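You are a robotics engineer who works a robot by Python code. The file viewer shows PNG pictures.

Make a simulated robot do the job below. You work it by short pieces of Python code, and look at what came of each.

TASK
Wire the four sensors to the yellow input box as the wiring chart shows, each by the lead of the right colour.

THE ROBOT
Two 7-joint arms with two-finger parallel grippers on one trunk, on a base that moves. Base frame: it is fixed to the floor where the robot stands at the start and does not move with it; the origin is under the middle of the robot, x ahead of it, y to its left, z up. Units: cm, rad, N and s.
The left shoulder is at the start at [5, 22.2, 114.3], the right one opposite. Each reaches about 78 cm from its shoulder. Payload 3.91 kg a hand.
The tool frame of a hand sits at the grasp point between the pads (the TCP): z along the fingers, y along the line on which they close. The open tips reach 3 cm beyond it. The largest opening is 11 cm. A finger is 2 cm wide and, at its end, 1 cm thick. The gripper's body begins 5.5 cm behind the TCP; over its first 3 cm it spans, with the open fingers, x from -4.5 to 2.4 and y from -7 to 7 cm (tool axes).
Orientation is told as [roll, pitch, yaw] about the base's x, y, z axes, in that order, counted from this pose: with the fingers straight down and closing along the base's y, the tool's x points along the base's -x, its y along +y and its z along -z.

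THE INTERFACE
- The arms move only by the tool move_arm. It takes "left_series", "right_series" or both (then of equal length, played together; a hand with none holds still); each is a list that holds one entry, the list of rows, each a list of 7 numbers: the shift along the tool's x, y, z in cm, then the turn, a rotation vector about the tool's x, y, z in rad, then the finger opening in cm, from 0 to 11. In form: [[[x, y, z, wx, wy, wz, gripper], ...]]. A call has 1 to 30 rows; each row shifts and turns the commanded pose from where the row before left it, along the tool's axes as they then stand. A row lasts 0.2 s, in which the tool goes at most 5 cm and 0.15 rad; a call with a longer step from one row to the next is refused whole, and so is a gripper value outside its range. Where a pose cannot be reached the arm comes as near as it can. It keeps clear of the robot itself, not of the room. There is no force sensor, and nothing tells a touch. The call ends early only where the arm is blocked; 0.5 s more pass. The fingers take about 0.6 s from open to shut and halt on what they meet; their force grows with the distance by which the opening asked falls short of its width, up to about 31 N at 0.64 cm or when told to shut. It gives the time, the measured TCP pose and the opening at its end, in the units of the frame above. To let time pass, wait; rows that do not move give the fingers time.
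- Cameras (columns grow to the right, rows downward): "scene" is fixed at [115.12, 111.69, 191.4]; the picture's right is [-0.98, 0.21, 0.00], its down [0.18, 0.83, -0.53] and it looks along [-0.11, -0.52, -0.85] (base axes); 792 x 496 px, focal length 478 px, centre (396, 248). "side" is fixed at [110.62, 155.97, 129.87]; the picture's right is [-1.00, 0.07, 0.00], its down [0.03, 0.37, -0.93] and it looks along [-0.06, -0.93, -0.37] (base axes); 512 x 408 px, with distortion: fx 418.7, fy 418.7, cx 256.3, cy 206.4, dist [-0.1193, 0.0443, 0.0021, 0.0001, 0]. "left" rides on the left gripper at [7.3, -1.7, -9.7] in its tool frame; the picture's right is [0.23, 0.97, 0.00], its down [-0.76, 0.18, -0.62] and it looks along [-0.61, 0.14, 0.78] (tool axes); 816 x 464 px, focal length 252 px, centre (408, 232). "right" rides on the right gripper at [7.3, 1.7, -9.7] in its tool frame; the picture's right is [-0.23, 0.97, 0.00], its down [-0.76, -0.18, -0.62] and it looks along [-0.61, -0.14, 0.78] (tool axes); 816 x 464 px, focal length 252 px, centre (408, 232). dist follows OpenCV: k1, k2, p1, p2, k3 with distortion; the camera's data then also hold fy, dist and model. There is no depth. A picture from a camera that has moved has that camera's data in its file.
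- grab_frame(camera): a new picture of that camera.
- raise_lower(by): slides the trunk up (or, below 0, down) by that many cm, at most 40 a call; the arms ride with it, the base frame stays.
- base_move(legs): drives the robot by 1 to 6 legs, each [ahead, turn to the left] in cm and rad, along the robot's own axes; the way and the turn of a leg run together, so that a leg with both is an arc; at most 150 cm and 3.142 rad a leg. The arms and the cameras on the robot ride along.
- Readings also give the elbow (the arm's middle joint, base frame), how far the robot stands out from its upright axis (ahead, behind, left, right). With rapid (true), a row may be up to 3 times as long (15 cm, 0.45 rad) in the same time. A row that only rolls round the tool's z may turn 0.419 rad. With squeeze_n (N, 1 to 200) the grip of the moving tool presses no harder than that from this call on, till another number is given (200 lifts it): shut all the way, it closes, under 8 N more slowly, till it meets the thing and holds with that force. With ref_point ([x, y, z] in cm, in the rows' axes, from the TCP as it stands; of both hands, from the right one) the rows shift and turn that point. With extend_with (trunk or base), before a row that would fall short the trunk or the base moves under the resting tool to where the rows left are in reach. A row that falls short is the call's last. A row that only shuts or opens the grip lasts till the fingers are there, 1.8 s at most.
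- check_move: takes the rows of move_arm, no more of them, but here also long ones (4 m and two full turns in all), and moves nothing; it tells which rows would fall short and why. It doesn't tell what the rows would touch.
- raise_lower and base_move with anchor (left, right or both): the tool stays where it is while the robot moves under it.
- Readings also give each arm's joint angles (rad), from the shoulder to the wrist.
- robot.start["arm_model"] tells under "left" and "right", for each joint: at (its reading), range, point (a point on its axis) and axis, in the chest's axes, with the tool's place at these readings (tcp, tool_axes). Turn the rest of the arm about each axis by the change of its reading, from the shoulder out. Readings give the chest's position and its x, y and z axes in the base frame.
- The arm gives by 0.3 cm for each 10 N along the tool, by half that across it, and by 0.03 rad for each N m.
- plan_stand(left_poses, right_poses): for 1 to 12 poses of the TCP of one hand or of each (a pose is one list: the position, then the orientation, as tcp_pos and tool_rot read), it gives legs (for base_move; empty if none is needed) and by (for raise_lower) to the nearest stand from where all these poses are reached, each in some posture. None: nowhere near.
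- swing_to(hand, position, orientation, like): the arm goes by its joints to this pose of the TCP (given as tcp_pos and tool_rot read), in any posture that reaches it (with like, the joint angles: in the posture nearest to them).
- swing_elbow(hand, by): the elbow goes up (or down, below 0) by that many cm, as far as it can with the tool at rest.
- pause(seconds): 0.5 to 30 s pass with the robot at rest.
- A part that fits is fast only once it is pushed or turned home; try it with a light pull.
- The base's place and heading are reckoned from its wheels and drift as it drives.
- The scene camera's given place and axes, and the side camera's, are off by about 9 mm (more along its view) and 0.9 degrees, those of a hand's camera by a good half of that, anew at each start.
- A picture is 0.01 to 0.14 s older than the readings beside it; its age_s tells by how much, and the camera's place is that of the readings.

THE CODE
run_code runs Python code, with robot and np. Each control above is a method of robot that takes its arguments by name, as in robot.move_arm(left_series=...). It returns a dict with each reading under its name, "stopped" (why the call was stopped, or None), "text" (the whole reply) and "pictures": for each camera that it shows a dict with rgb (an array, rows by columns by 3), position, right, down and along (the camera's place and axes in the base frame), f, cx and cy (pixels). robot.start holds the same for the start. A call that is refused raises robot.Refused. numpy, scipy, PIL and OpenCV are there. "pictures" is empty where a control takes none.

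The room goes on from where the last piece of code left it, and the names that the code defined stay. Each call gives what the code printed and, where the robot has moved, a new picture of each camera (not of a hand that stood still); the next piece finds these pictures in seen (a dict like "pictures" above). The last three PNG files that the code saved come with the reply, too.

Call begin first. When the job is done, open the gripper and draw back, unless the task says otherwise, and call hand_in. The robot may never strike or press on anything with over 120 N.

Request:
begin()

```text
The code runs in /workdir/runs/start0.
t: 0.0
left_tcp_pos: [46.31, 15.43, 99.59]
left_tool_rot: [0.001, 0.0, 0.0]
left_grip_width: 11.01
left_joint angles: [1.602, 0.656, -1.478, 1.676, -1.534, 1.681, -2.119]
left_elbow: [29.81, 38.98, 115.36]
right_tcp_pos: [38.33, -12.6, 96.51]
right_tool_rot: [0.001, 0.001, 0.0]
right_grip_width: 10.95
right_joint angles: [2.311, 0.415, -2.416, 2.009, 2.094, -0.93, 1.121]
right_elbow: [26.5, -32.96, 131.81]
trunk travel left (down, up): [-38.5, 9.7]
robot x, y, heading: [-0.1, 0.24, -0.0]
stands out: [51.1, 29.3, 45.2, 39.9]
chest position: [-0.03, 0.13, 114.38]
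chest axes: [[1.0, 0.0, 0.0], [0.0, 1.0, 0.0], [0.0, 0.0, 1.0]]
at 0 s; pictures: scene, right, left, side
```

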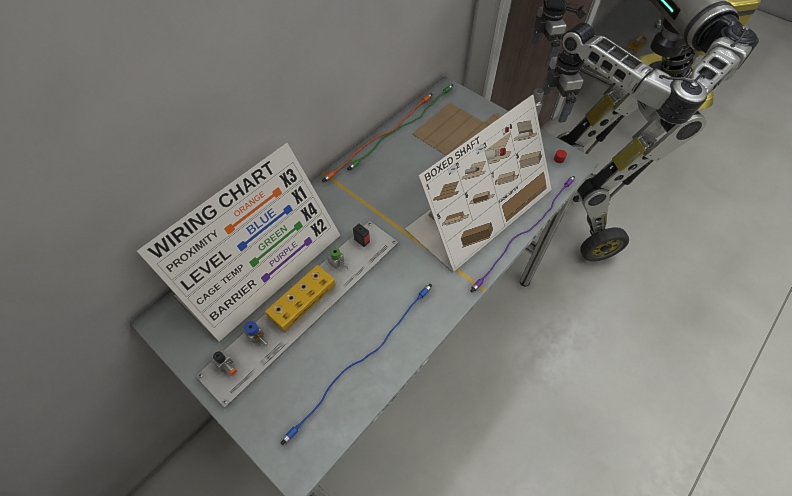

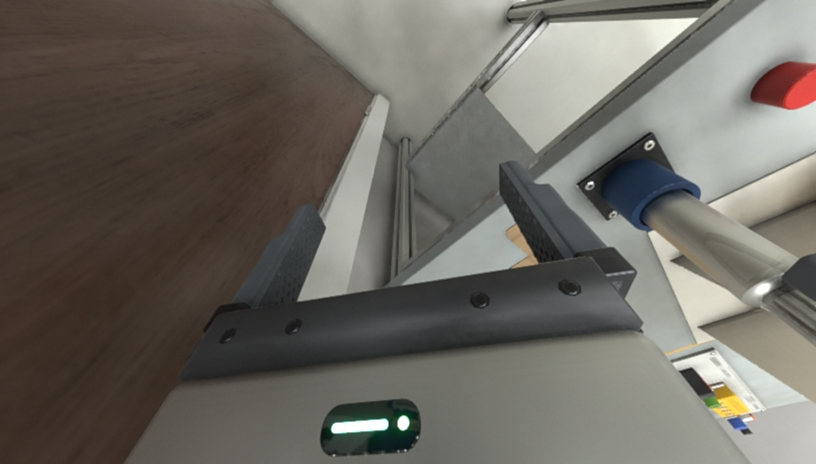

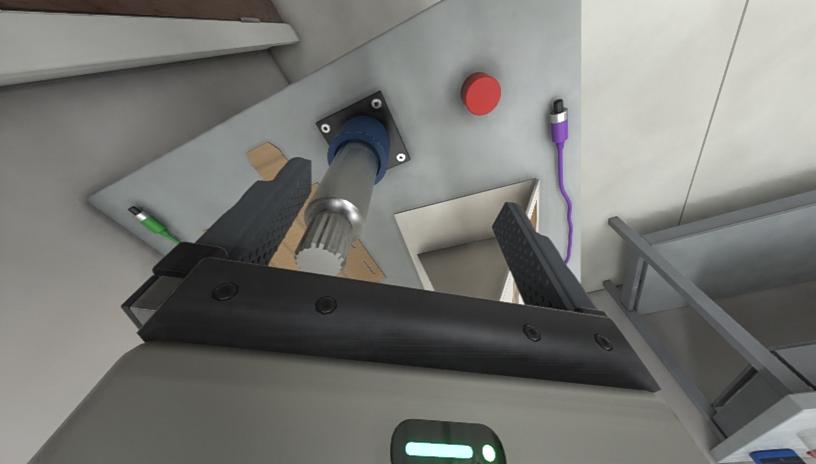

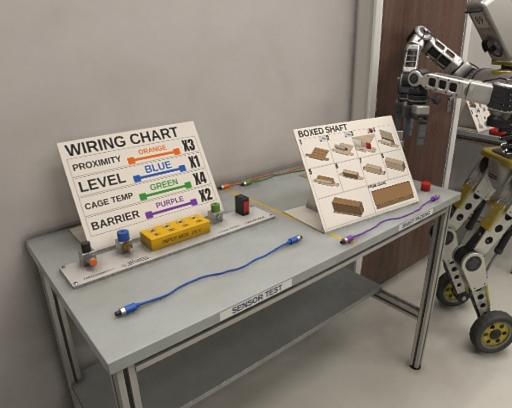

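```python
from PIL import Image
import cv2, json
S=robot.start
print(S.keys())
for k,v in S['pictures'].items():
    print(k,{a:(b if a!='rgb' else b.shape) for a,b in v.items()})
print(S['arm_model'])
print(S['text'])
def crop(pic,box,scale,name):
    im=Image.fromarray(pic['rgb'] if isinstance(pic,dict) else pic).crop(box)
    im=im.resize((int(im.width*scale),int(im.height*scale)),Image.BICUBIC); im.save(name)
crop(S['pictures']['scene'],(120,130,440,470),4,'a.png')
crop(S['pictures']['scene'],(300,50,620,310),4,'b.png')
crop(S['pictures']['side'],(20,100,470,340),3.3,'c.png')
```

```text
dict_keys(['stopped', 'text', 't', 'left_tcp_pos', 'left_tool_rot', 'left_grip_width', 'left_joint angles', 'left_elbow', 'right_tcp_pos', 'right_tool_rot', 'right_grip_width', 'right_joint angles', 'right_elbow', 'trunk travel left (down, up)', 'robot x, y, heading', 'stands out', 'chest position', 'chest axes', 'pictures', 'arm_model'])
scene {'position': array([115.12, 111.69, 191.4 ]), 'right': array([-0.9773,  0.2118,  0.    ]), 'down': array([ 0.1793,  0.8273, -0.5324]), 'along': array([-0.1127, -0.5203, -0.8465]), 'f': 478.4, 'cx': 396.0, 'cy': 248.0, 'age_s': 0.06, 'rgb': (496, 792, 3)}
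right {'position': array([ 30.98, -10.61, 106.28]), 'right': array([ 2.270e-01,  9.739e-01, -7.000e-04]), 'down': array([ 0.7612, -0.1769,  0.6239]), 'along': array([ 0.6076, -0.1422, -0.7815]), 'f': 252.3, 'cx': 408.0, 'cy': 232.0, 'age_s': 0.022, 'rgb': (464, 816, 3)}
left {'position': array([ 39.11,  13.7 , 109.26]), 'right': array([-2.281e-01,  9.736e-01, -6.000e-04]), 'down': array([0.7613, 0.1786, 0.6233]), 'along': array([ 0.6071,  0.1417, -0.7819]), 'f': 252.3, 'cx': 408.0, 'cy': 232.0, 'age_s': 0.029, 'rgb': (464, 816, 3)}
side {'position': array([110.62, 155.97, 129.87]), 'right': array([-0.9977,  0.0682,  0.    ]), 'down': array([ 0.0251,  0.3678, -0.9296]), 'along': array([-0.0634, -0.9274, -0.3687]), 'f': 418.7, 'cx': 256.3, 'cy': 206.4, 'fy': 418.7, 'dist': array([-1.193e-01,  4.430e-02,  2.100e-03,  1.000e-04,  0.000e+00]), 'model': 'radial', 'age_s': 0.071, 'rgb': (408, 512, 3)}
{'left': {'at': [1.60221, 0.65642, -1.4776, 1.67464, -1.53414, 1.67988, -2.1197], 'range': [[-1.15192, 2.96706], [-0.40143, 2.56563], [-2.56563, 2.56563], [0.03491, 2.51327], [-2.86234, 2.86234], [-2.00713, 2.00713], [-3.00197, 3.00197]], 'point': [[5.0, 15.78, 0.0], [5.0, 22.22, 0.0], [12.07, 27.67, 0.22], [29.77, 38.81, 0.96], [36.26, 32.05, 2.04], [46.42, 15.44, 4.17], [46.42, 15.44, -1.33]], 'axis': [[0.0, -1.0, 0.0], [-0.0314, 0.0, 0.9995], [-0.7918, -0.6103, -0.0249], [0.088, -0.0737, -0.9934], [-0.519, 0.8478, -0.1089], [0.8529, 0.5221, -0.0001], [0.0001, 0.0, 1.0]], 'slides': [False, False, False, False, False, False, False], 'tcp': [46.42, 15.44, -14.83], 'tool_axes': [[-1.0, -0.0005, 0.0001], [-0.0005, 1.0, 0.0], [-0.0001, 0.0, -1.0]]}, 'right': {'at': [2.31029, 0.41574, -2.41501, 2.0094, 2.09405, -0.92956, 1.12085], 'range': [[-1.15192, 2.96706], [-0.40143, 2.56563], [-2.56563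, 2.56563], [0.03491, 2.51327], [-2.86234, 2.86234], [-2.00713, 2.00713], [-3.00197, 3.00197]], 'point': [[5.0, -15.78, 0.0], [5.0, -22.22, 0.0], [11.03, -25.83, 5.5], [26.52, -33.03, 17.6], [31.55, -26.59, 12.89], [38.37, -12.46, 1.18], [38.37, -12.46, -4.32]], 'axis': [[0.0, -1.0, 0.0], [0.6739, 0.0, -0.7388], [0.6759, -0.4039, 0.6165], [-0.2247, 0.6837, 0.6943], [0.3484, 0.7218, -0.598], [0.9005, -0.4348, -0.0001], [0.0001, 0.0003, -1.0]], 'slides': [False, False, False, False, False, False, False], 'tcp': [38.37, -12.45, -17.82], 'tool_axes': [[-1.0, 0.0, -0.0001], [0.0, 1.0, 0.0003], [0.0001, 0.0003, -1.0]]}}
t: 0.0
left_tcp_pos: [46.31, 15.43, 99.59]
left_tool_rot: [0.001, 0.0, 0.0]
left_grip_width: 11.01
left_joint angles: [1.602, 0.656, -1.478, 1.676, -1.534, 1.681, -2.119]
left_elbow: [29.81, 38.98, 115.36]
right_tcp_pos: [38.33, -12.6, 96.51]
right_tool_rot: [0.001, 0.001, 0.0]
right_grip_width: 10.95
right_joint angles: [2.311, 0.415, -2.416, 2.009, 2.094, -0.93, 1.121]
right_elbow: [26.5, -32.96, 131.81]
trunk travel left (down, up): [-38.5, 9.7]
robot x, y, heading: [-0.1, 0.24, -0.0]
stands out: [51.1, 29.3, 45.2, 39.9]
chest position: [-0.03, 0.13, 114.38]
chest axes: [[1.0, 0.0, 0.0], [0.0, 1.0, 0.0], [0.0, 0.0, 1.0]]
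at 0 s; pictures: a.png, b.png, c.png
```

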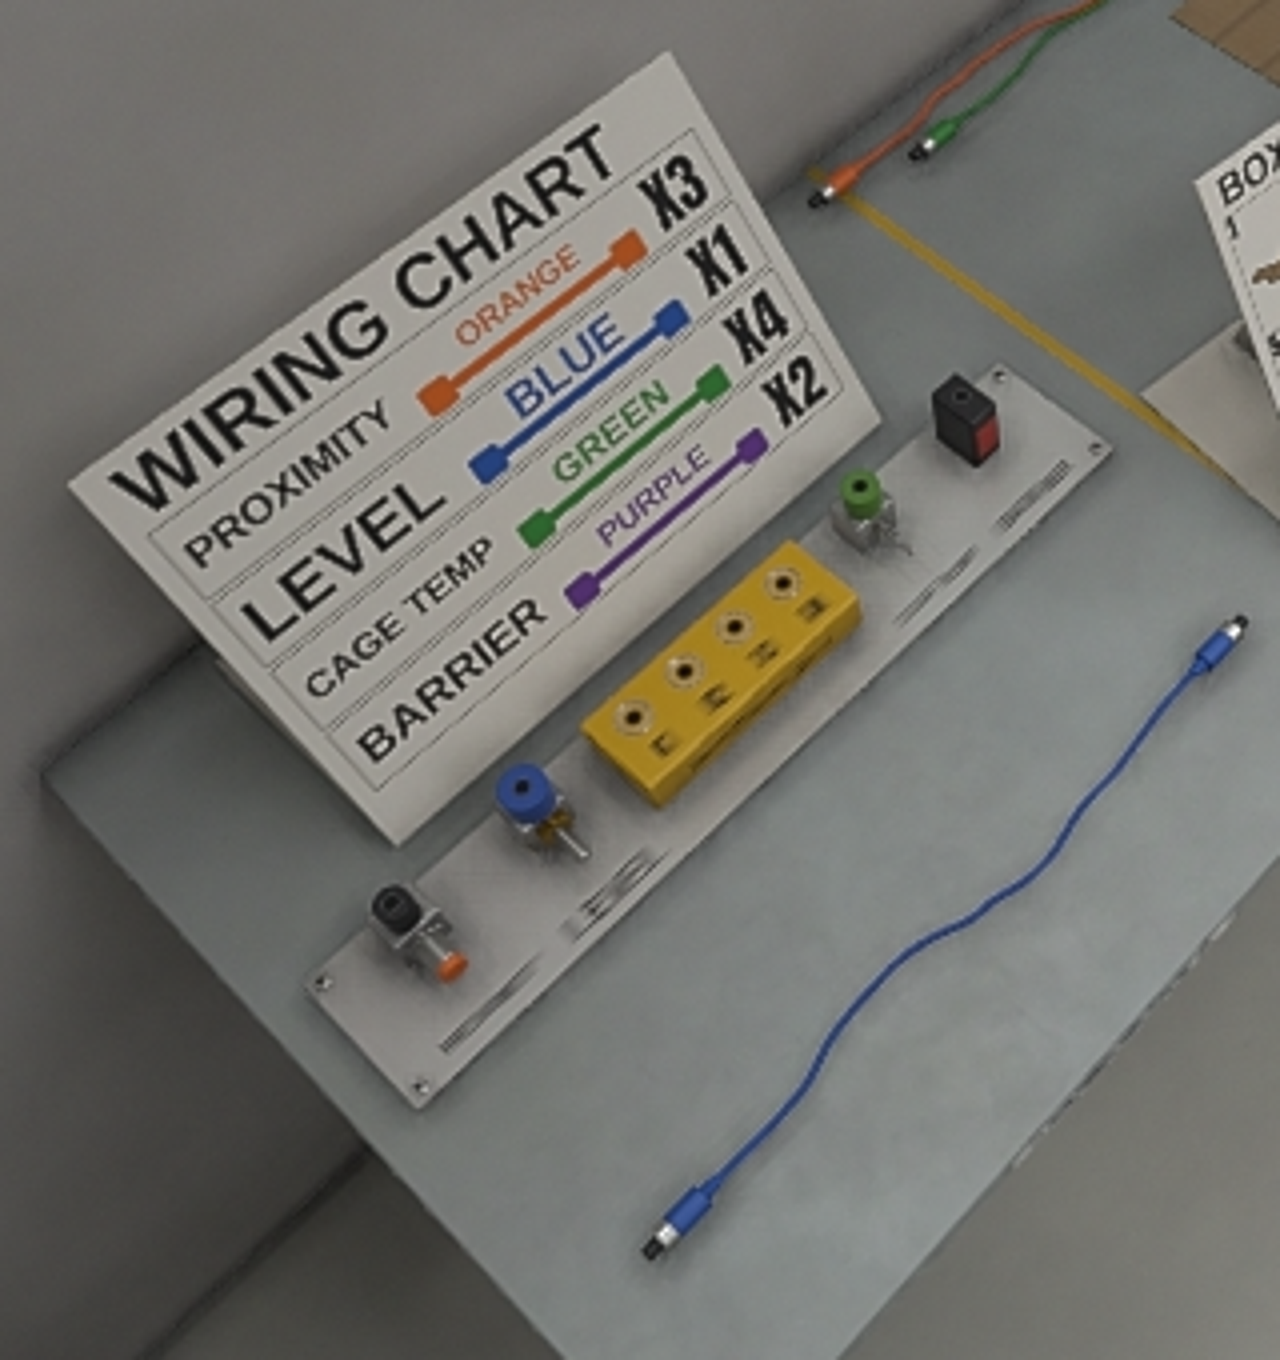

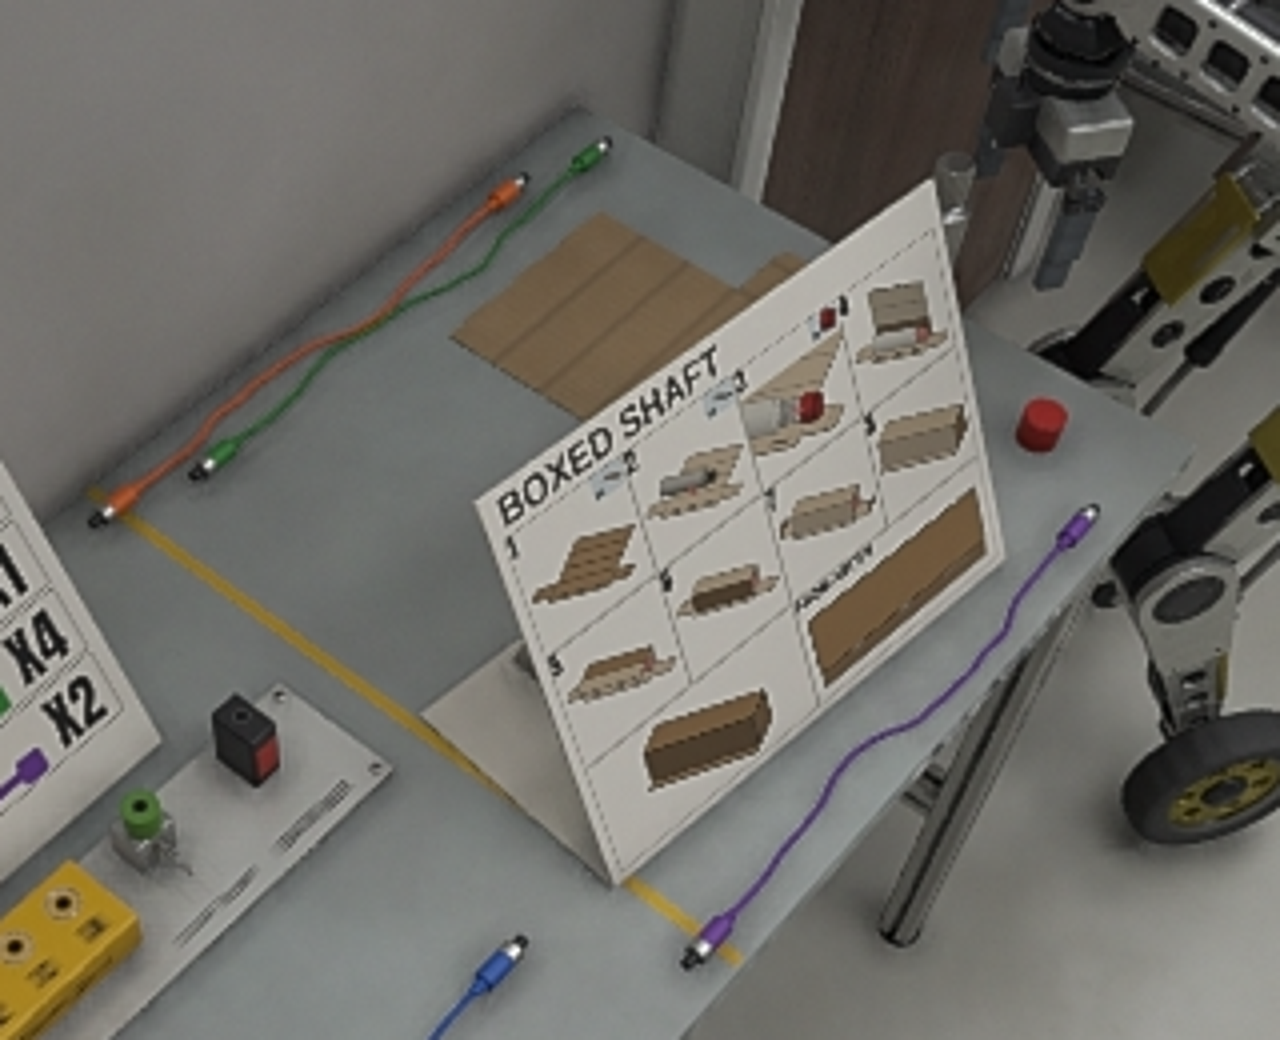

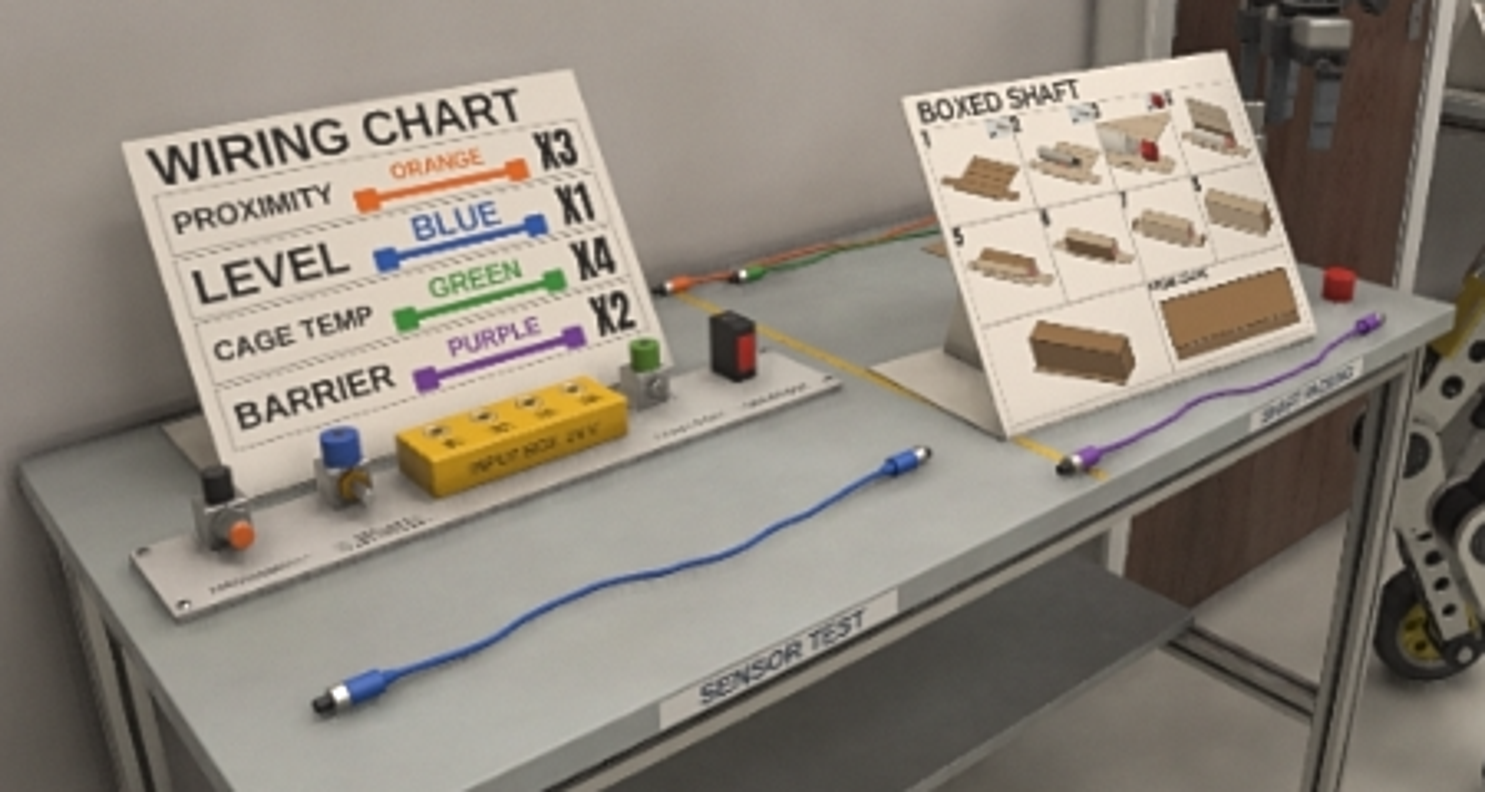

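```python
np.set_printoptions(precision=2,suppress=True,linewidth=160)
def ray(pic,u,v):
    if 'dist' in pic and pic.get('dist') is not None:
        K=np.array([[pic['f'],0,pic['cx']],[0,pic.get('fy',pic['f']),pic['cy']],[0,0,1]])
        p=cv2.undistortPoints(np.array([[[u,v]]],float),K,np.array(pic['dist']))[0,0]
        x,y=p
    else:
        x=(u-pic['cx'])/pic['f']; y=(v-pic['cy'])/pic['f']
    d=np.array(pic['along'])+x*np.array(pic['right'])+y*np.array(pic['down'])
    return np.array(pic['position'],float),d/np.linalg.norm(d)
def onz(pic,u,v,z):
    o,d=ray(pic,u,v); return o+d*(z-o[2])/d[2]
def tri(rays):
    A=np.zeros((3,3));b=np.zeros(3)
    for o,d in rays:
        M=np.eye(3)-np.outer(d,d);A+=M;b+=M@o
    p=np.linalg.solve(A,b)
    return p,[float(np.linalg.norm(np.cross(p-o,d))) for o,d in rays]
def proj(pic,P):
    P=np.array(P,float)-np.array(pic['position'])
    x=P@np.array(pic['right']);y=P@np.array(pic['down']);z=P@np.array(pic['along'])
    x=x/z;y=y/z
    if 'dist' in pic and pic.get('dist') is not None:
        k1,k2,p1,p2,k3=pic['dist'];r2=x*x+y*y
        s=1+k1*r2+k2*r2*r2
        x,y=x*s+2*p1*x*y+p2*(r2+2*x*x),y*s+p1*(r2+2*y*y)+2*p2*x*y
    return np.stack([pic['cx']+pic['f']*x,pic['cy']+pic.get('fy',pic['f'])*y],-1)
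sc=S['pictures']['scene'];sd=S['pictures']['side']
A=lambda x,y:(120+x/4,130+y/4)
B=lambda x,y:(300+x/4,50+y/4)
C=lambda x,y:(20+x/3.3,100+y/3.3)
pts={'tbl far-left corner':(A(42,775),C(20,468)),
'plate FL':(A(418,1105),C(177,617)),
'plate FR':(A(1112,447),C(843,380)),
'plate BL':(A(305,988),C(130,553)),
'blue tip L':(A(650,1250),C(320,707)),
'blue tip R':(A(1243,620),C(927,452)),
'purple tip L':(B(688,962),C(1063,467)),
'purple tip R':(B(1095,510),C(1380,318)),
'orange tip L':(B(95,520),C(657,290)),
'green tip L':(B(195,473),C(732,277)),
'prox':(A(393,903),C(215,469)),
'level':(A(522,787),C(339,431)),
'temp':(A(860,485),C(645,342)),
'barrier':(A(961,396),C(731,316)),
'X1':(A(633,717),C(436,429)),
'X2':(A(685,670),C(483,415)),
'X3':(A(735,626),C(530,401)),
'X4':(A(783,583),C(573,388)),
'chart TL':(A(68,485),C(122,143)),
'chart TR':(A(668,52),C(572,69)),
'chart2 TL':(B(475,502),C(902,97)),
'chart2 TR':(B(932,180),C(1226,52)),
'chart2 BL':(B(614,886),C(1005,440)),
'chart2 BR':(B(1003,560),C(1318,336)),
'tbl FR corner':(B(1195,447),C(1453,306)),
'red cap':(B(1044,412),C(1339,271)),
}
P0={}
for k,(a,b) in pts.items():
    p,e=tri([ray(sc,*a),ray(sd,*b)]);P0[k]=p;print(k,p,np.round(e,2))
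```

```text
tbl far-left corner [169.24  50.25  79.08] [1.14 1.14]
plate FL [146.47  76.42  80.29] [0.92 0.92]
plate FR [98.37 42.46 81.73] [1.19 1.19]
plate BL [152.57  68.34  80.74] [0.97 0.97]
blue tip L [134.29  87.05  80.41] [0.9 0.9]
blue tip R [93.06 57.16 81.5 ] [1.02 1.02]
purple tip L [83.07 61.13 81.74] [1.11 1.11]
purple tip R [42.52 31.9  82.38] [1.22 1.22]
orange tip L [115.33  16.29  81.68] [1.13 1.13]
green tip L [107.28  13.64  82.04] [1.19 1.19]
prox [145.82  66.71  86.49] [0.87 0.87]
level [138.16  61.28  86.74] [0.95 0.95]
temp [115.68  45.06  86.91] [1.05 1.05]
barrier [108.13  39.79  87.14] [1.08 1.08]
X1 [131.72  57.21  84.82] [0.97 0.97]
X2 [128.35  54.7   84.78] [0.94 0.94]
X3 [124.91  52.36  84.87] [1.02 1.02]
X4 [121.58  49.97  84.89] [1.02 1.02]
chart TL [156.03  48.57 106.36] [0.85 0.85]
chart TR [122.31  24.81 106.95] [0.98 0.98]
chart2 TL [ 93.55  41.7  107.05] [1.03 1.03]
chart2 TR [ 57.87  21.77 107.39] [1.25 1.25]
chart2 BL [86.05 54.3  80.96] [1.04 1.04]
chart2 BR [50.36 34.35 81.55] [1.39 1.39]
tbl FR corner [31.96 27.23 81.76] [1.35 1.35]
red cap [43.7  23.77 84.68] [1.39 1.39]
at 0 s; pictures: none, as the robot has not moved
```

```python
L=S['pictures']['left'];R_=S['pictures']['right']
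print('shaft top',tri([ray(L,321,258),ray(sc,*B(955,165))]))
print('shaft base',tri([ray(L,364,133),ray(R_,628,180)]))
print('redcap',tri([ray(L,483,96),ray(R_,800,86)]),tri([ray(L,483,96),ray(sc,*B(1044,412))]))
print('green R',tri([ray(L,132,210),ray(sc,*B(607,146))]))
print('purple R',tri([ray(L,558,100),ray(sc,*B(1095,510))]))
for n,uv in [('BRcorner',(89,199)),('edge1',(580,10)),('edge2',(580,280)),('end1',(440,0))]:
    print(n,onz(L,*uv,80.5))
for uv in [(792,496),(792,0),(400,496),(792,250),(604,258)]:
    print(uv,onz(sc,*uv,0))
for uv in [(612,218),(605,285),(816,190),(720,440)]:
    print(uv,onz(L,*uv,0),ray(L,*uv)[1])
crop(S['pictures']['scene'],(480,0,792,300),4,'a.png')
crop(S['pictures']['side'],(360,0,512,408),3,'b.png')
crop(L,(500,60,816,464),3,'c.png')
```

```text
shaft top (array([50.94, 10.91, 98.25]), [0.10822241000727807, 0.10822241000727593])
shaft base (array([49.3 , 10.79, 80.09]), [0.29969362999958843, 0.2996936299995979])
redcap (array([42.46, 22.18, 80.84]), [0.08143459777279194, 0.08143459777280962]) (array([42.78, 21.55, 81.83]), [0.6247750575387345, 0.6247750575387322])
green R (array([ 66.83, -18.95,  79.59]), [0.45672906763228094, 0.4567290676322943])
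purple R (array([41.56, 30.01, 79.81]), [0.5973695108540272, 0.5973695108540307])
BRcorner [ 65.64 -23.39  80.5 ]
edge1 [34.39 27.71 80.5 ]
edge2 [64.95 50.07 80.5 ]
end1 [36.52 15.84 80.5 ]
(792, 496) [-26.19 125.99   0.  ]
(792, 0) [-225.28 -147.93    0.  ]
(400, 496) [110.36  96.4    0.  ]
(792, 250) [-92.56  34.67   0.  ]
(604, 258) [-4.02 19.98  0.  ]
(612, 218) [ 89.99 136.61   0.  ] [ 0.3   0.71 -0.63]
(605, 285) [137.89 171.26   0.  ] [ 0.46  0.73 -0.51]
(816, 190) [ 52.85 221.52   0.  ] [ 0.06  0.88 -0.46]
(720, 440) [426.36 620.57   0.  ] [ 0.53  0.83 -0.15]
at 0 s; pictures: a.png, b.png, c.png
```

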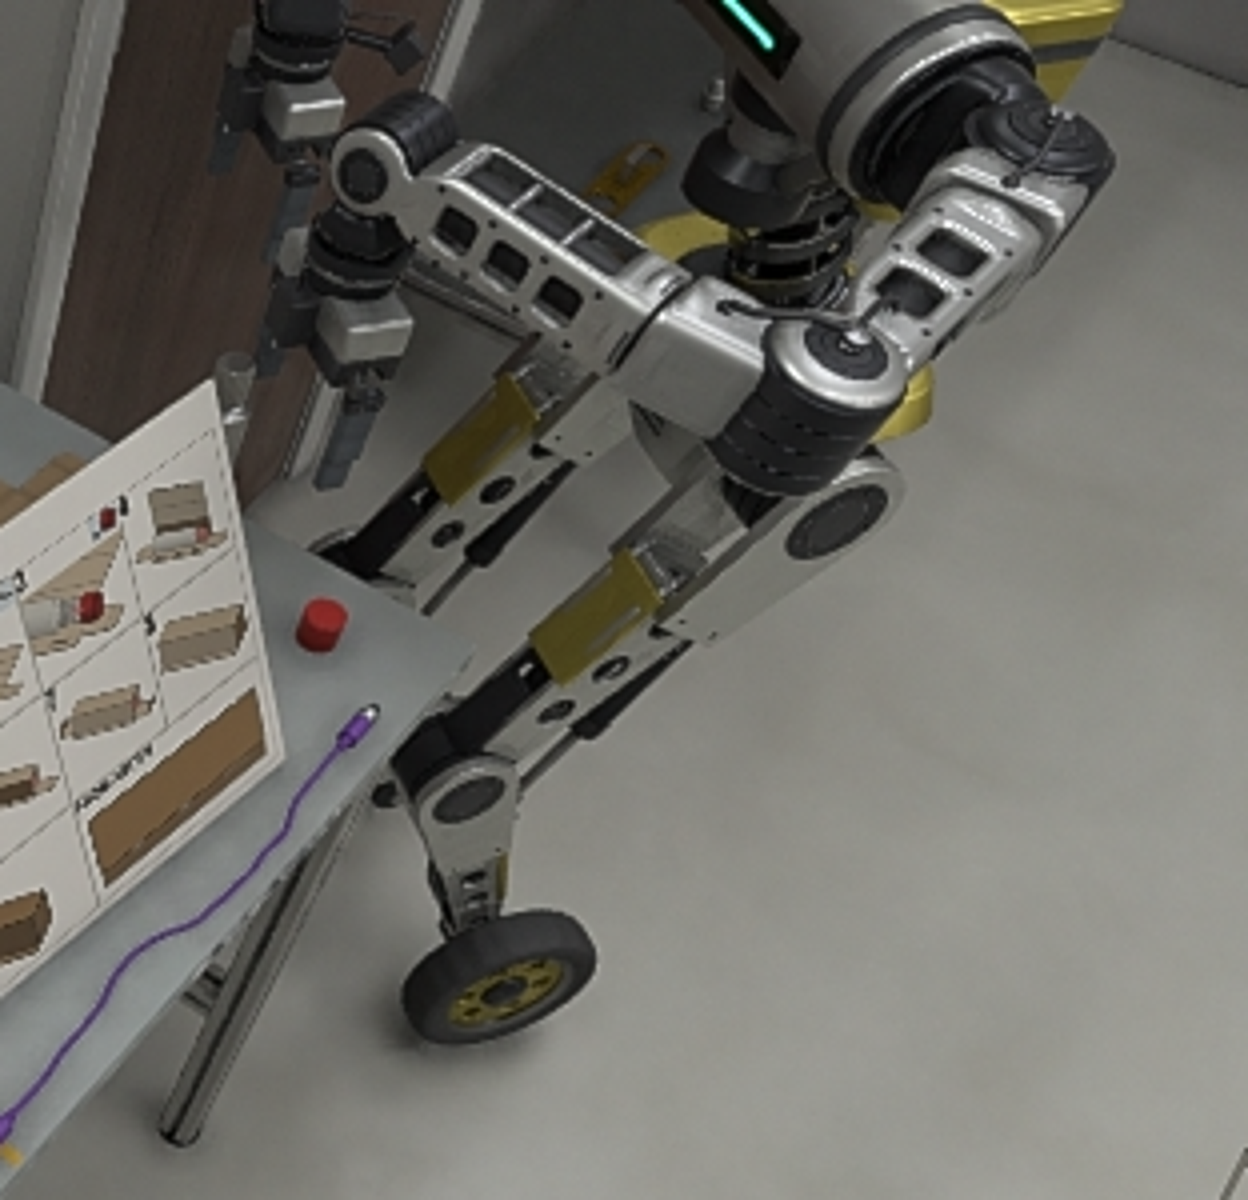

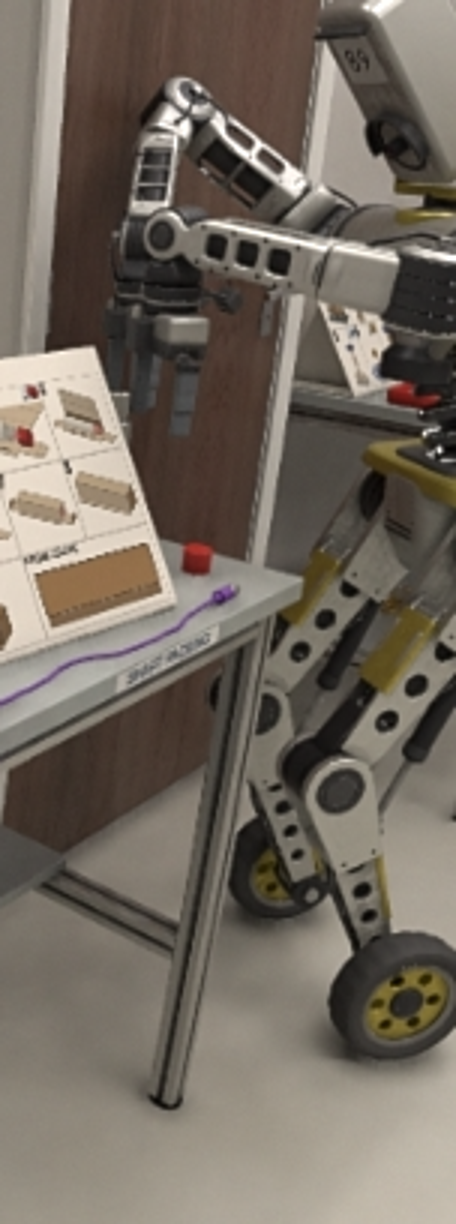

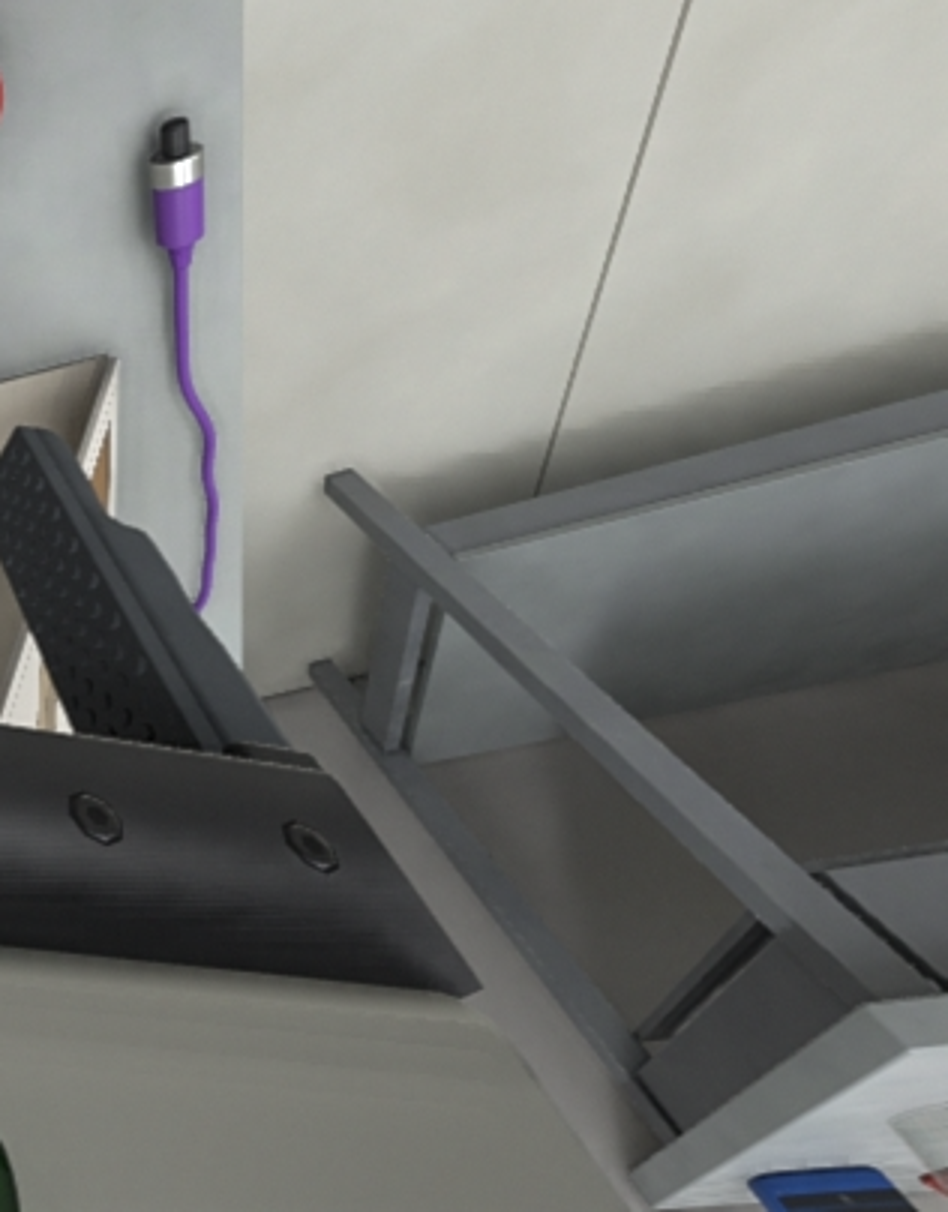

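```python
from scipy.spatial.transform import Rotation as Rot
R00=np.diag([-1.,1,-1])
def rpy2R(r): return Rot.from_euler('xyz',r).as_matrix()@R00
def R2rpy(R): return Rot.from_matrix(R@R00).as_euler('xyz')
ST={'r':S,'grip':{'left':11.,'right':11.}}
LOG=[]
def upd(r):
    ST['r']=r
    if r.get('stopped'): print('STOPPED:',r['stopped'])
    return r
def pose(h,r=None):
    r=r or ST['r']; return np.array(r[h+'_tcp_pos'],float),rpy2R(r[h+'_tool_rot'])
# table frame: a depth, b left
TF={'O':np.array([32.,27.2,0]),'th':-0.956}
def Rz(t): return Rot.from_euler('z',t).as_matrix()
def Ry(t): return Rot.from_euler('y',t).as_matrix()
def Rx(t): return Rot.from_euler('x',t).as_matrix()
def T2W(p): return TF['O']+Rz(TF['th'])@np.array(p,float)
def W2T(p): return Rz(-TF['th'])@(np.array(p,float)-TF['O'])
def RT2W(R): return Rz(TF['th'])@R
def RW2T(R): return Rz(-TF['th'])@R
def status():
    r=ST['r']
    for h in('left','right'):
        p,R=pose(h)
        print(h,'W',p,'T',W2T(p),'rpy',np.array(r[h+'_tool_rot']),'g',r[h+'_grip_width'],'elbowT',W2T(r[h+'_elbow']),'q',np.array(r[h+'_joint angles']))
    b=r['robot x, y, heading']
    print('base',b,'T',W2T([b[0],b[1],0])[:2],round(b[2]-TF['th'],3),'chest z',r['chest position'][2],'out',r['stands out'],'t',r['t'])
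def seg_n(p0,R0,p1,R1,v,w):
    ang=np.linalg.norm(Rot.from_matrix(R0.T@R1).as_rotvec())
    return max(1,int(np.ceil(np.linalg.norm(p1-p0)/v)),int(np.ceil(ang/w)))
def seg_rows(p0,R0,p1,R1,g,n):
    rv=Rot.from_matrix(R0.T@R1).as_rotvec()/n
    rows=[];Rc=R0.copy();dR=Rot.from_rotvec(rv).as_matrix()
    for i in range(n):
        rows.append([*(Rc.T@((p1-p0)/n)),*rv,g]);Rc=Rc@dR
    return [[float(x) for x in r] for r in rows]
def plan(tg,v=3.,w=0.12):
    # tg: {hand:(p,R)} ; returns rows dict
    n=max(seg_n(*pose(h),np.array(t[0],float),t[1],v,w) for h,t in tg.items())
    return {h:seg_rows(*pose(h),np.array(t[0],float),t[1],ST['grip'][h],n) for h,t in tg.items()},n
def run_rows(rows,**kw):
    n=len(next(iter(rows.values())))
    for i in range(0,n,30):
        r=upd(robot.move_arm(**{h+'_series':[rr[i:i+30]] for h,rr in rows.items()},**kw))
        if r.get('stopped'): break
    return r
def go(tg,v=3.,w=0.12,**kw):
    rows,n=plan(tg,v,w)
    r=run_rows(rows,**kw)
    for h,t in tg.items():
        p,R=pose(h);e=np.linalg.norm(p-np.array(t[0]));a=np.linalg.norm(Rot.from_matrix(R.T@t[1]).as_rotvec())
        if e>0.3 or a>0.03: print('  off',h,p-np.array(t[0]),round(a,3))
    return r
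def shift(h,d,v=3.,**kw):
    p,R=pose(h);return go({h:(p+np.array(d,float),R)},v,**kw)
def grip(h,g,n=1,**kw):
    ST['grip'][h]=float(g)
    return upd(robot.move_arm(**{h+'_series':[[[0,0,0,0,0,0,float(g)]]*n]},**kw))
def chk(tg):
    rows={}
    for h,t in tg.items():
        rows[h+'_series']=[seg_rows(*pose(h),np.array(t[0],float),t[1],ST['grip'][h],10)]
    r=robot.check_move(**rows);print(r['text']);return r
pl,Rl=pose('left');pr,Rr=pose('right')
r=go({'left':(pl+[0,0,15],Rl),'right':(pr+[0,0,15],Rr)})
print(r['text']);status()
```

```text
STOPPED: stopped in row 4 (right hand): the arm was blocked; the commanded pose is now the measured one
  off left [-0.13  0.44 -8.03] 0.006
  off right [-0.19  0.71 -7.93] 0.016
t: 1.7
left_tcp_pos: [46.18, 15.87, 106.56]
left_tool_rot: [-0.004, -0.002, 0.002]
left_grip_width: 11.01
left_joint angles: [1.761, 0.63, -1.454, 1.613, -1.405, 1.792, -2.133]
left_elbow: [29.81, 37.98, 119.06]
right_tcp_pos: [38.14, -11.89, 103.58]
right_tool_rot: [-0.007, -0.005, 0.013]
right_grip_width: 10.95
right_joint angles: [2.34, 0.534, -2.19, 1.97, 2.131, -1.213, 1.112]
right_elbow: [24.85, -35.91, 131.56]
left joints allow a turn about the tool's z of: [0.873, -5.236]
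right joints allow a turn about the tool's z of: [2.094, -4.189]
trunk travel left (down, up): [-38.2, 10.1]
robot x, y, heading: [-0.05, -0.1, -0.001]
stands out: [50.9, 29.3, 45.0, 42.6]
chest position: [-0.11, 0.44, 114.03]
chest axes: [[1.0, 0.0007, 0.0016], [-0.0007, 1.0, -0.0039], [-0.0017, 0.0039, 1.0]]
stopped in row 4 (right hand): the arm was blocked; the commanded pose is now the measured one
left W [ 46.18  15.87 106.56] T [ 17.43   5.05 106.56] rpy [-0. -0.  0.] g 11.01 elbowT [-10.07   4.43 119.06] q [ 1.76  0.63 -1.45  1.61 -1.41  1.79 -2.13]
right W [ 38.14 -11.89 103.58] T [ 35.47 -17.53 103.58] rpy [-0.01 -0.01  0.01] g 10.95 elbowT [ 47.43 -42.24 131.56] q [ 2.34  0.53 -2.19  1.97  2.13 -1.21  1.11]
base [-0.05, -0.1, -0.001] T [  3.81 -41.93] 0.955 chest z 114.03 out [50.9, 29.3, 45.0, 42.6] t 1.7
at 2 s; pictures: scene, right, left, side
```

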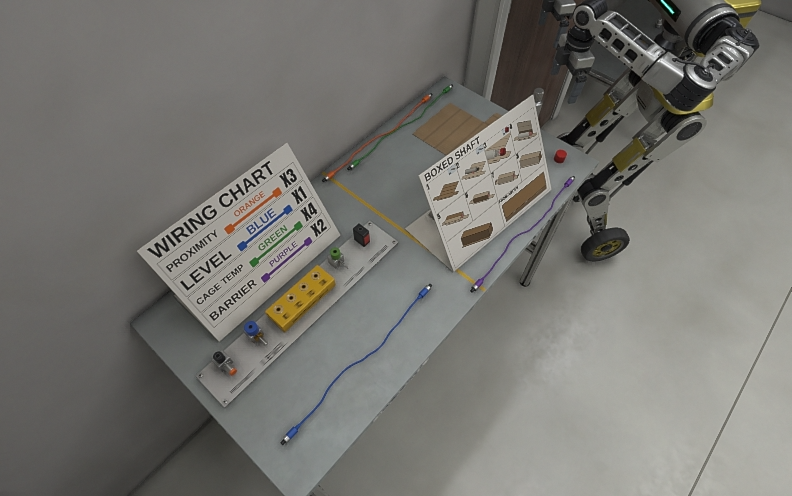

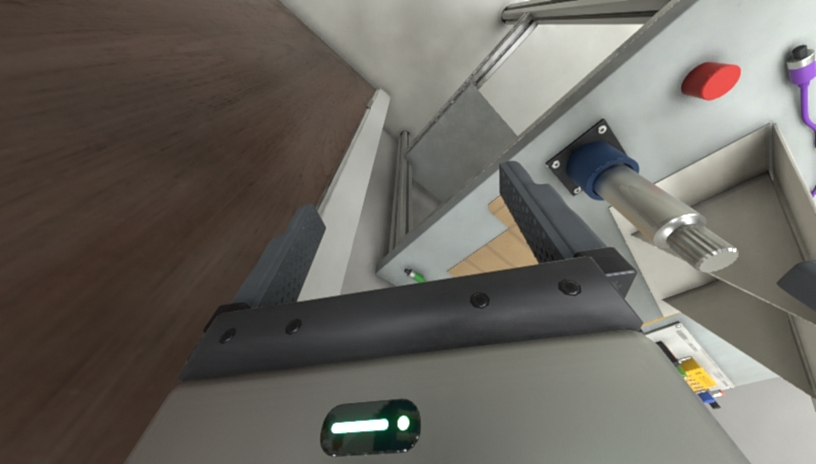

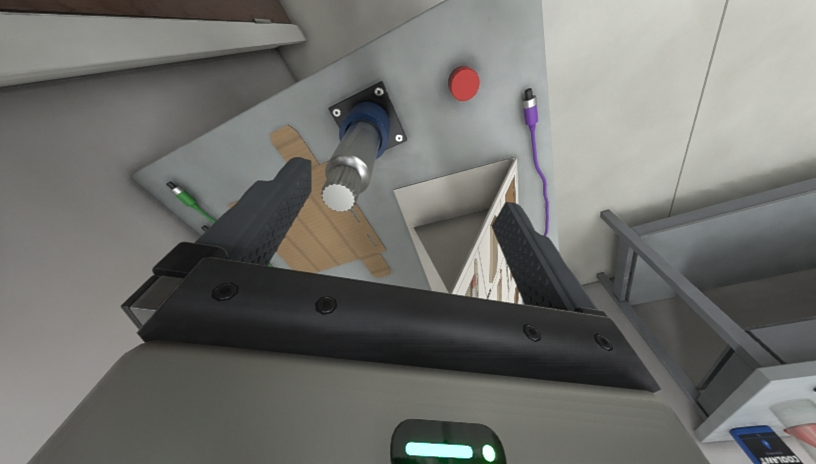

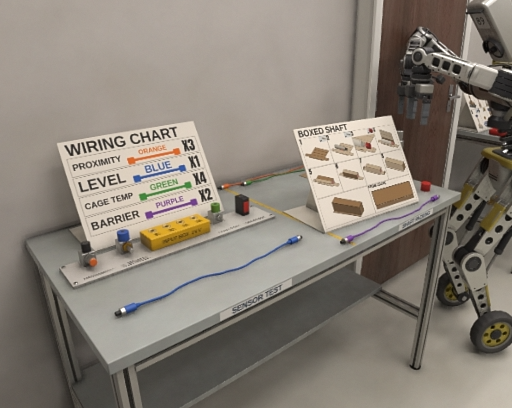

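```python
R1=seen['right'];L1=seen['left']
for n,pic,uv in [('door bottom a',R_,(275,0)),('door bottom b',R_,(370,93)),('frame foot',R_,(388,98)),('wall foot',R_,(392,128)),('L frame foot',L,(298,40)),('L door foot',L,(283,20)),('L door foot2',L,(272,0)),('L wall foot',L,(272,50)),('L wall foot2',L,(290,83))]:
    p=onz(pic,*uv,0);print(n,p,W2T(p))
print(W2T(onz(L,89,199,79.3)),W2T(onz(L1,133,176,79.3)))
print(tri([ray(L,89,199),ray(R1,376,272)]))
crop(seen['side'],(360,0,512,200),6,'b.png')
crop(seen['scene'],(460,0,700,160),5,'a.png')
```

```text
door bottom a [ 14.35 -49.28   0.  ] [ 52.29 -58.53   0.  ]
door bottom b [ 45.53 -28.69   0.  ] [ 53.46 -21.18   0.  ]
frame foot [ 48.68 -22.59   0.  ] [ 50.29 -15.09   0.  ]
wall foot [ 59.57 -24.02   0.  ] [57.74 -7.02  0.  ]
L frame foot [ 50.18 -22.72   0.  ] [ 51.27 -13.95   0.  ]
L door foot [ 45.84 -27.38   0.  ] [ 52.57 -20.17   0.  ]
L door foot2 [ 41.53 -30.44   0.  ] [ 52.59 -25.46   0.  ]
L wall foot [ 55.16 -31.73   0.  ] [ 61.5  -15.07   0.  ]
L wall foot2 [ 64.22 -26.13   0.  ] [62.15 -4.44  0.  ]
[62.64 -1.69 79.3 ] [62.45 -1.77 79.3 ]
(array([ 66.46, -24.72,  79.29]), [0.22462784861243532, 0.22462784861244825])
at 2 s; pictures: b.png, a.png
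```

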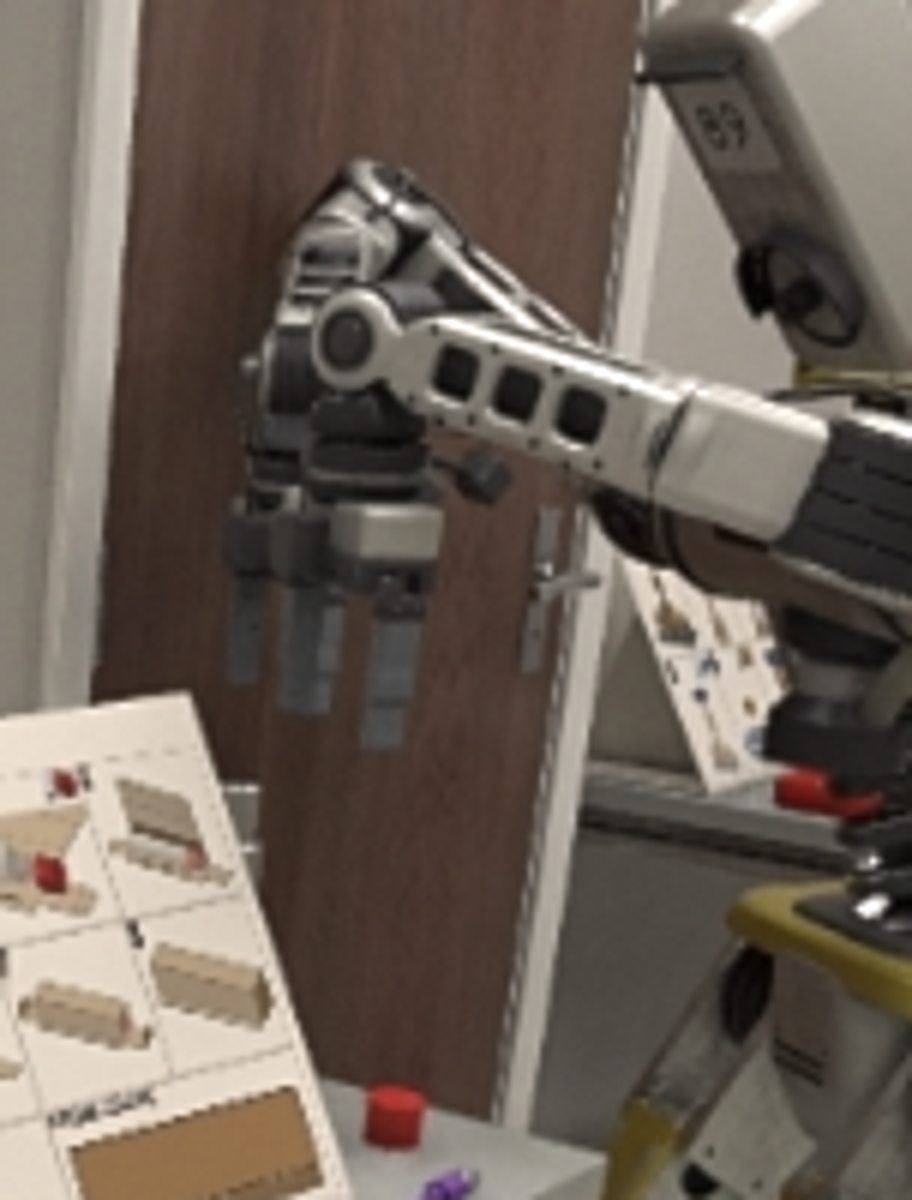

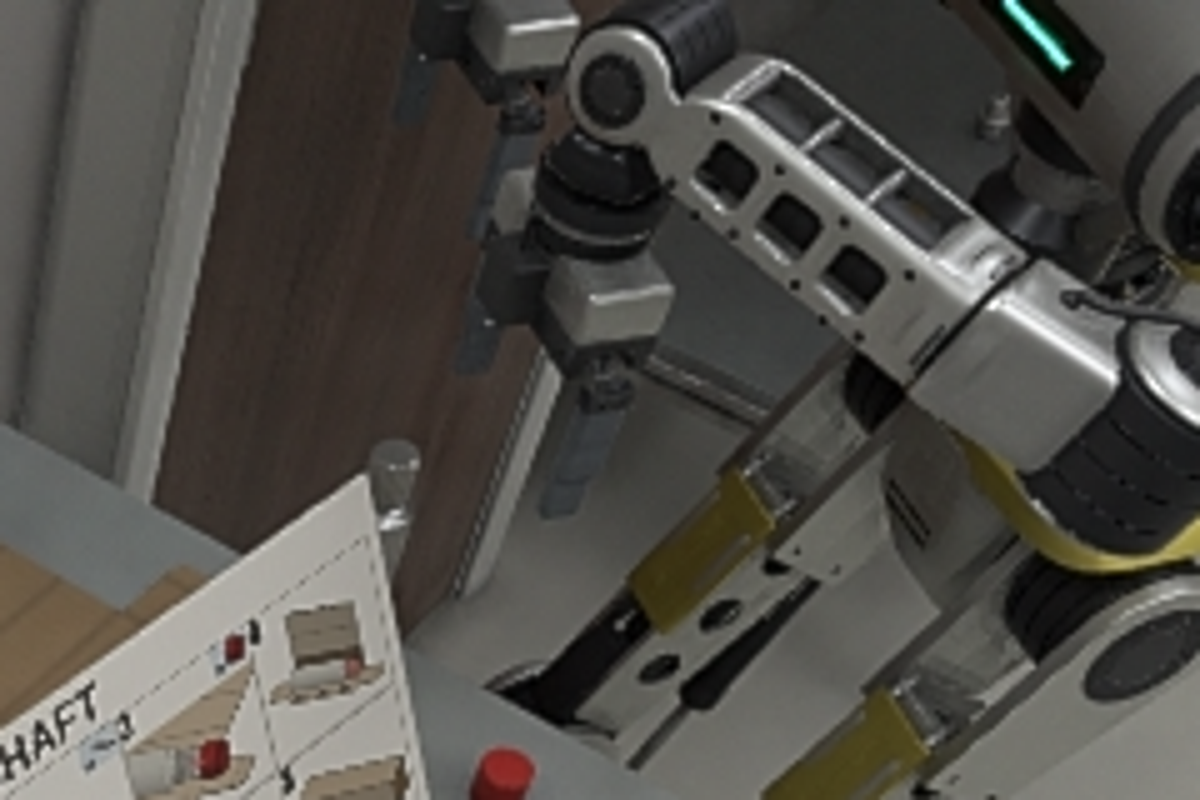

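```python
r=upd(robot.base_move(legs=[[-30,0]]));print(r['text']);status()
```

```text
STOPPED: stopped in leg 1: the robot was blocked; the commanded pose is now the measured one
t: 3.5
left_tcp_pos: [46.0, 15.65, 106.63]
left_tool_rot: [0.0, 0.002, 0.001]
left_grip_width: 11.01
left_joint angles: [1.761, 0.63, -1.454, 1.613, -1.403, 1.792, -2.133]
left_elbow: [29.46, 38.25, 119.18]
right_tcp_pos: [37.95, -12.11, 103.53]
right_tool_rot: [-0.007, -0.005, 0.013]
right_grip_width: 10.95
right_joint angles: [2.353, 0.525, -2.204, 1.97, 2.14, -1.204, 1.107]
right_elbow: [24.34, -35.78, 131.99]
trunk travel left (down, up): [-38.2, 10.0]
robot x, y, heading: [0.17, -0.03, -0.001]
stands out: [51.0, 29.3, 44.7, 42.7]
chest position: [-0.32, -0.02, 114.03]
chest axes: [[1.0, 0.0008, 0.0001], [-0.0008, 1.0, -0.0002], [-0.0001, 0.0002, 1.0]]
stopped in leg 1: the robot was blocked; the commanded pose is now the measured one
left W [ 46.    15.65 106.63] T [ 17.51   4.77 106.63] rpy [0. 0. 0.] g 11.01 elbowT [-10.49   4.3  119.18] q [ 1.76  0.63 -1.45  1.61 -1.4   1.79 -2.13]
right W [ 37.95 -12.11 103.53] T [ 35.54 -17.81 103.53] rpy [-0.01 -0.01  0.01] g 10.95 elbowT [ 47.03 -42.58 131.99] q [ 2.35  0.53 -2.2   1.97  2.14 -1.2   1.11]
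base [0.17, -0.03, -0.001] T [  3.88 -41.71] 0.955 chest z 114.03 out [51.0, 29.3, 44.7, 42.7] t 3.5
at 4 s; pictures: scene, side
```

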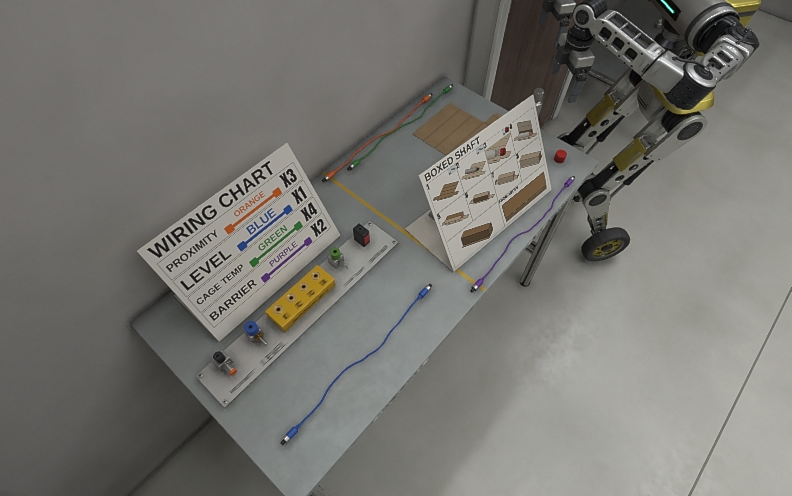

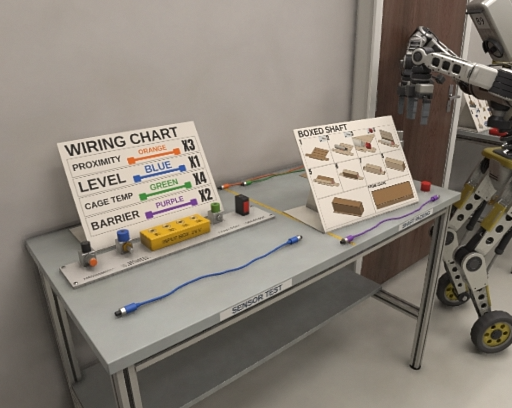

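```python
r=upd(robot.swing_elbow(hand='right',by=4));print(r['text']);status()
```

```text
t: 4.4
left_tcp_pos: [46.0, 15.64, 106.64]
left_tool_rot: [0.0, 0.002, 0.001]
left_grip_width: 11.01
left_joint angles: [1.761, 0.63, -1.454, 1.613, -1.405, 1.791, -2.133]
left_elbow: [29.46, 38.25, 119.18]
right_tcp_pos: [37.95, -12.09, 103.56]
right_tool_rot: [-0.007, -0.007, 0.013]
right_grip_width: 10.95
right_joint angles: [2.525, 0.38, -2.429, 1.972, 2.344, -1.03, 0.958]
right_elbow: [22.21, -32.41, 136.25]
trunk travel left (down, up): [-38.2, 10.0]
robot x, y, heading: [0.16, -0.03, -0.001]
stands out: [51.0, 29.3, 44.7, 38.9]
chest position: [-0.39, 0.05, 114.08]
chest axes: [[1.0, 0.0008, 0.0001], [-0.0008, 1.0, -0.0001], [-0.0001, 0.0001, 1.0]]
left W [ 46.    15.64 106.64] T [ 17.52   4.77 106.64] rpy [0. 0. 0.] g 11.01 elbowT [-10.49   4.3  119.18] q [ 1.76  0.63 -1.45  1.61 -1.41  1.79 -2.13]
right W [ 37.95 -12.09 103.56] T [ 35.53 -17.8  103.56] rpy [-0.01 -0.01  0.01] g 10.95 elbowT [ 43.05 -42.38 136.25] q [ 2.52  0.38 -2.43  1.97  2.34 -1.03  0.96]
base [0.16, -0.03, -0.001] T [  3.88 -41.72] 0.955 chest z 114.08 out [51.0, 29.3, 44.7, 38.9] t 4.4
at 4 s; pictures: scene, side
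```

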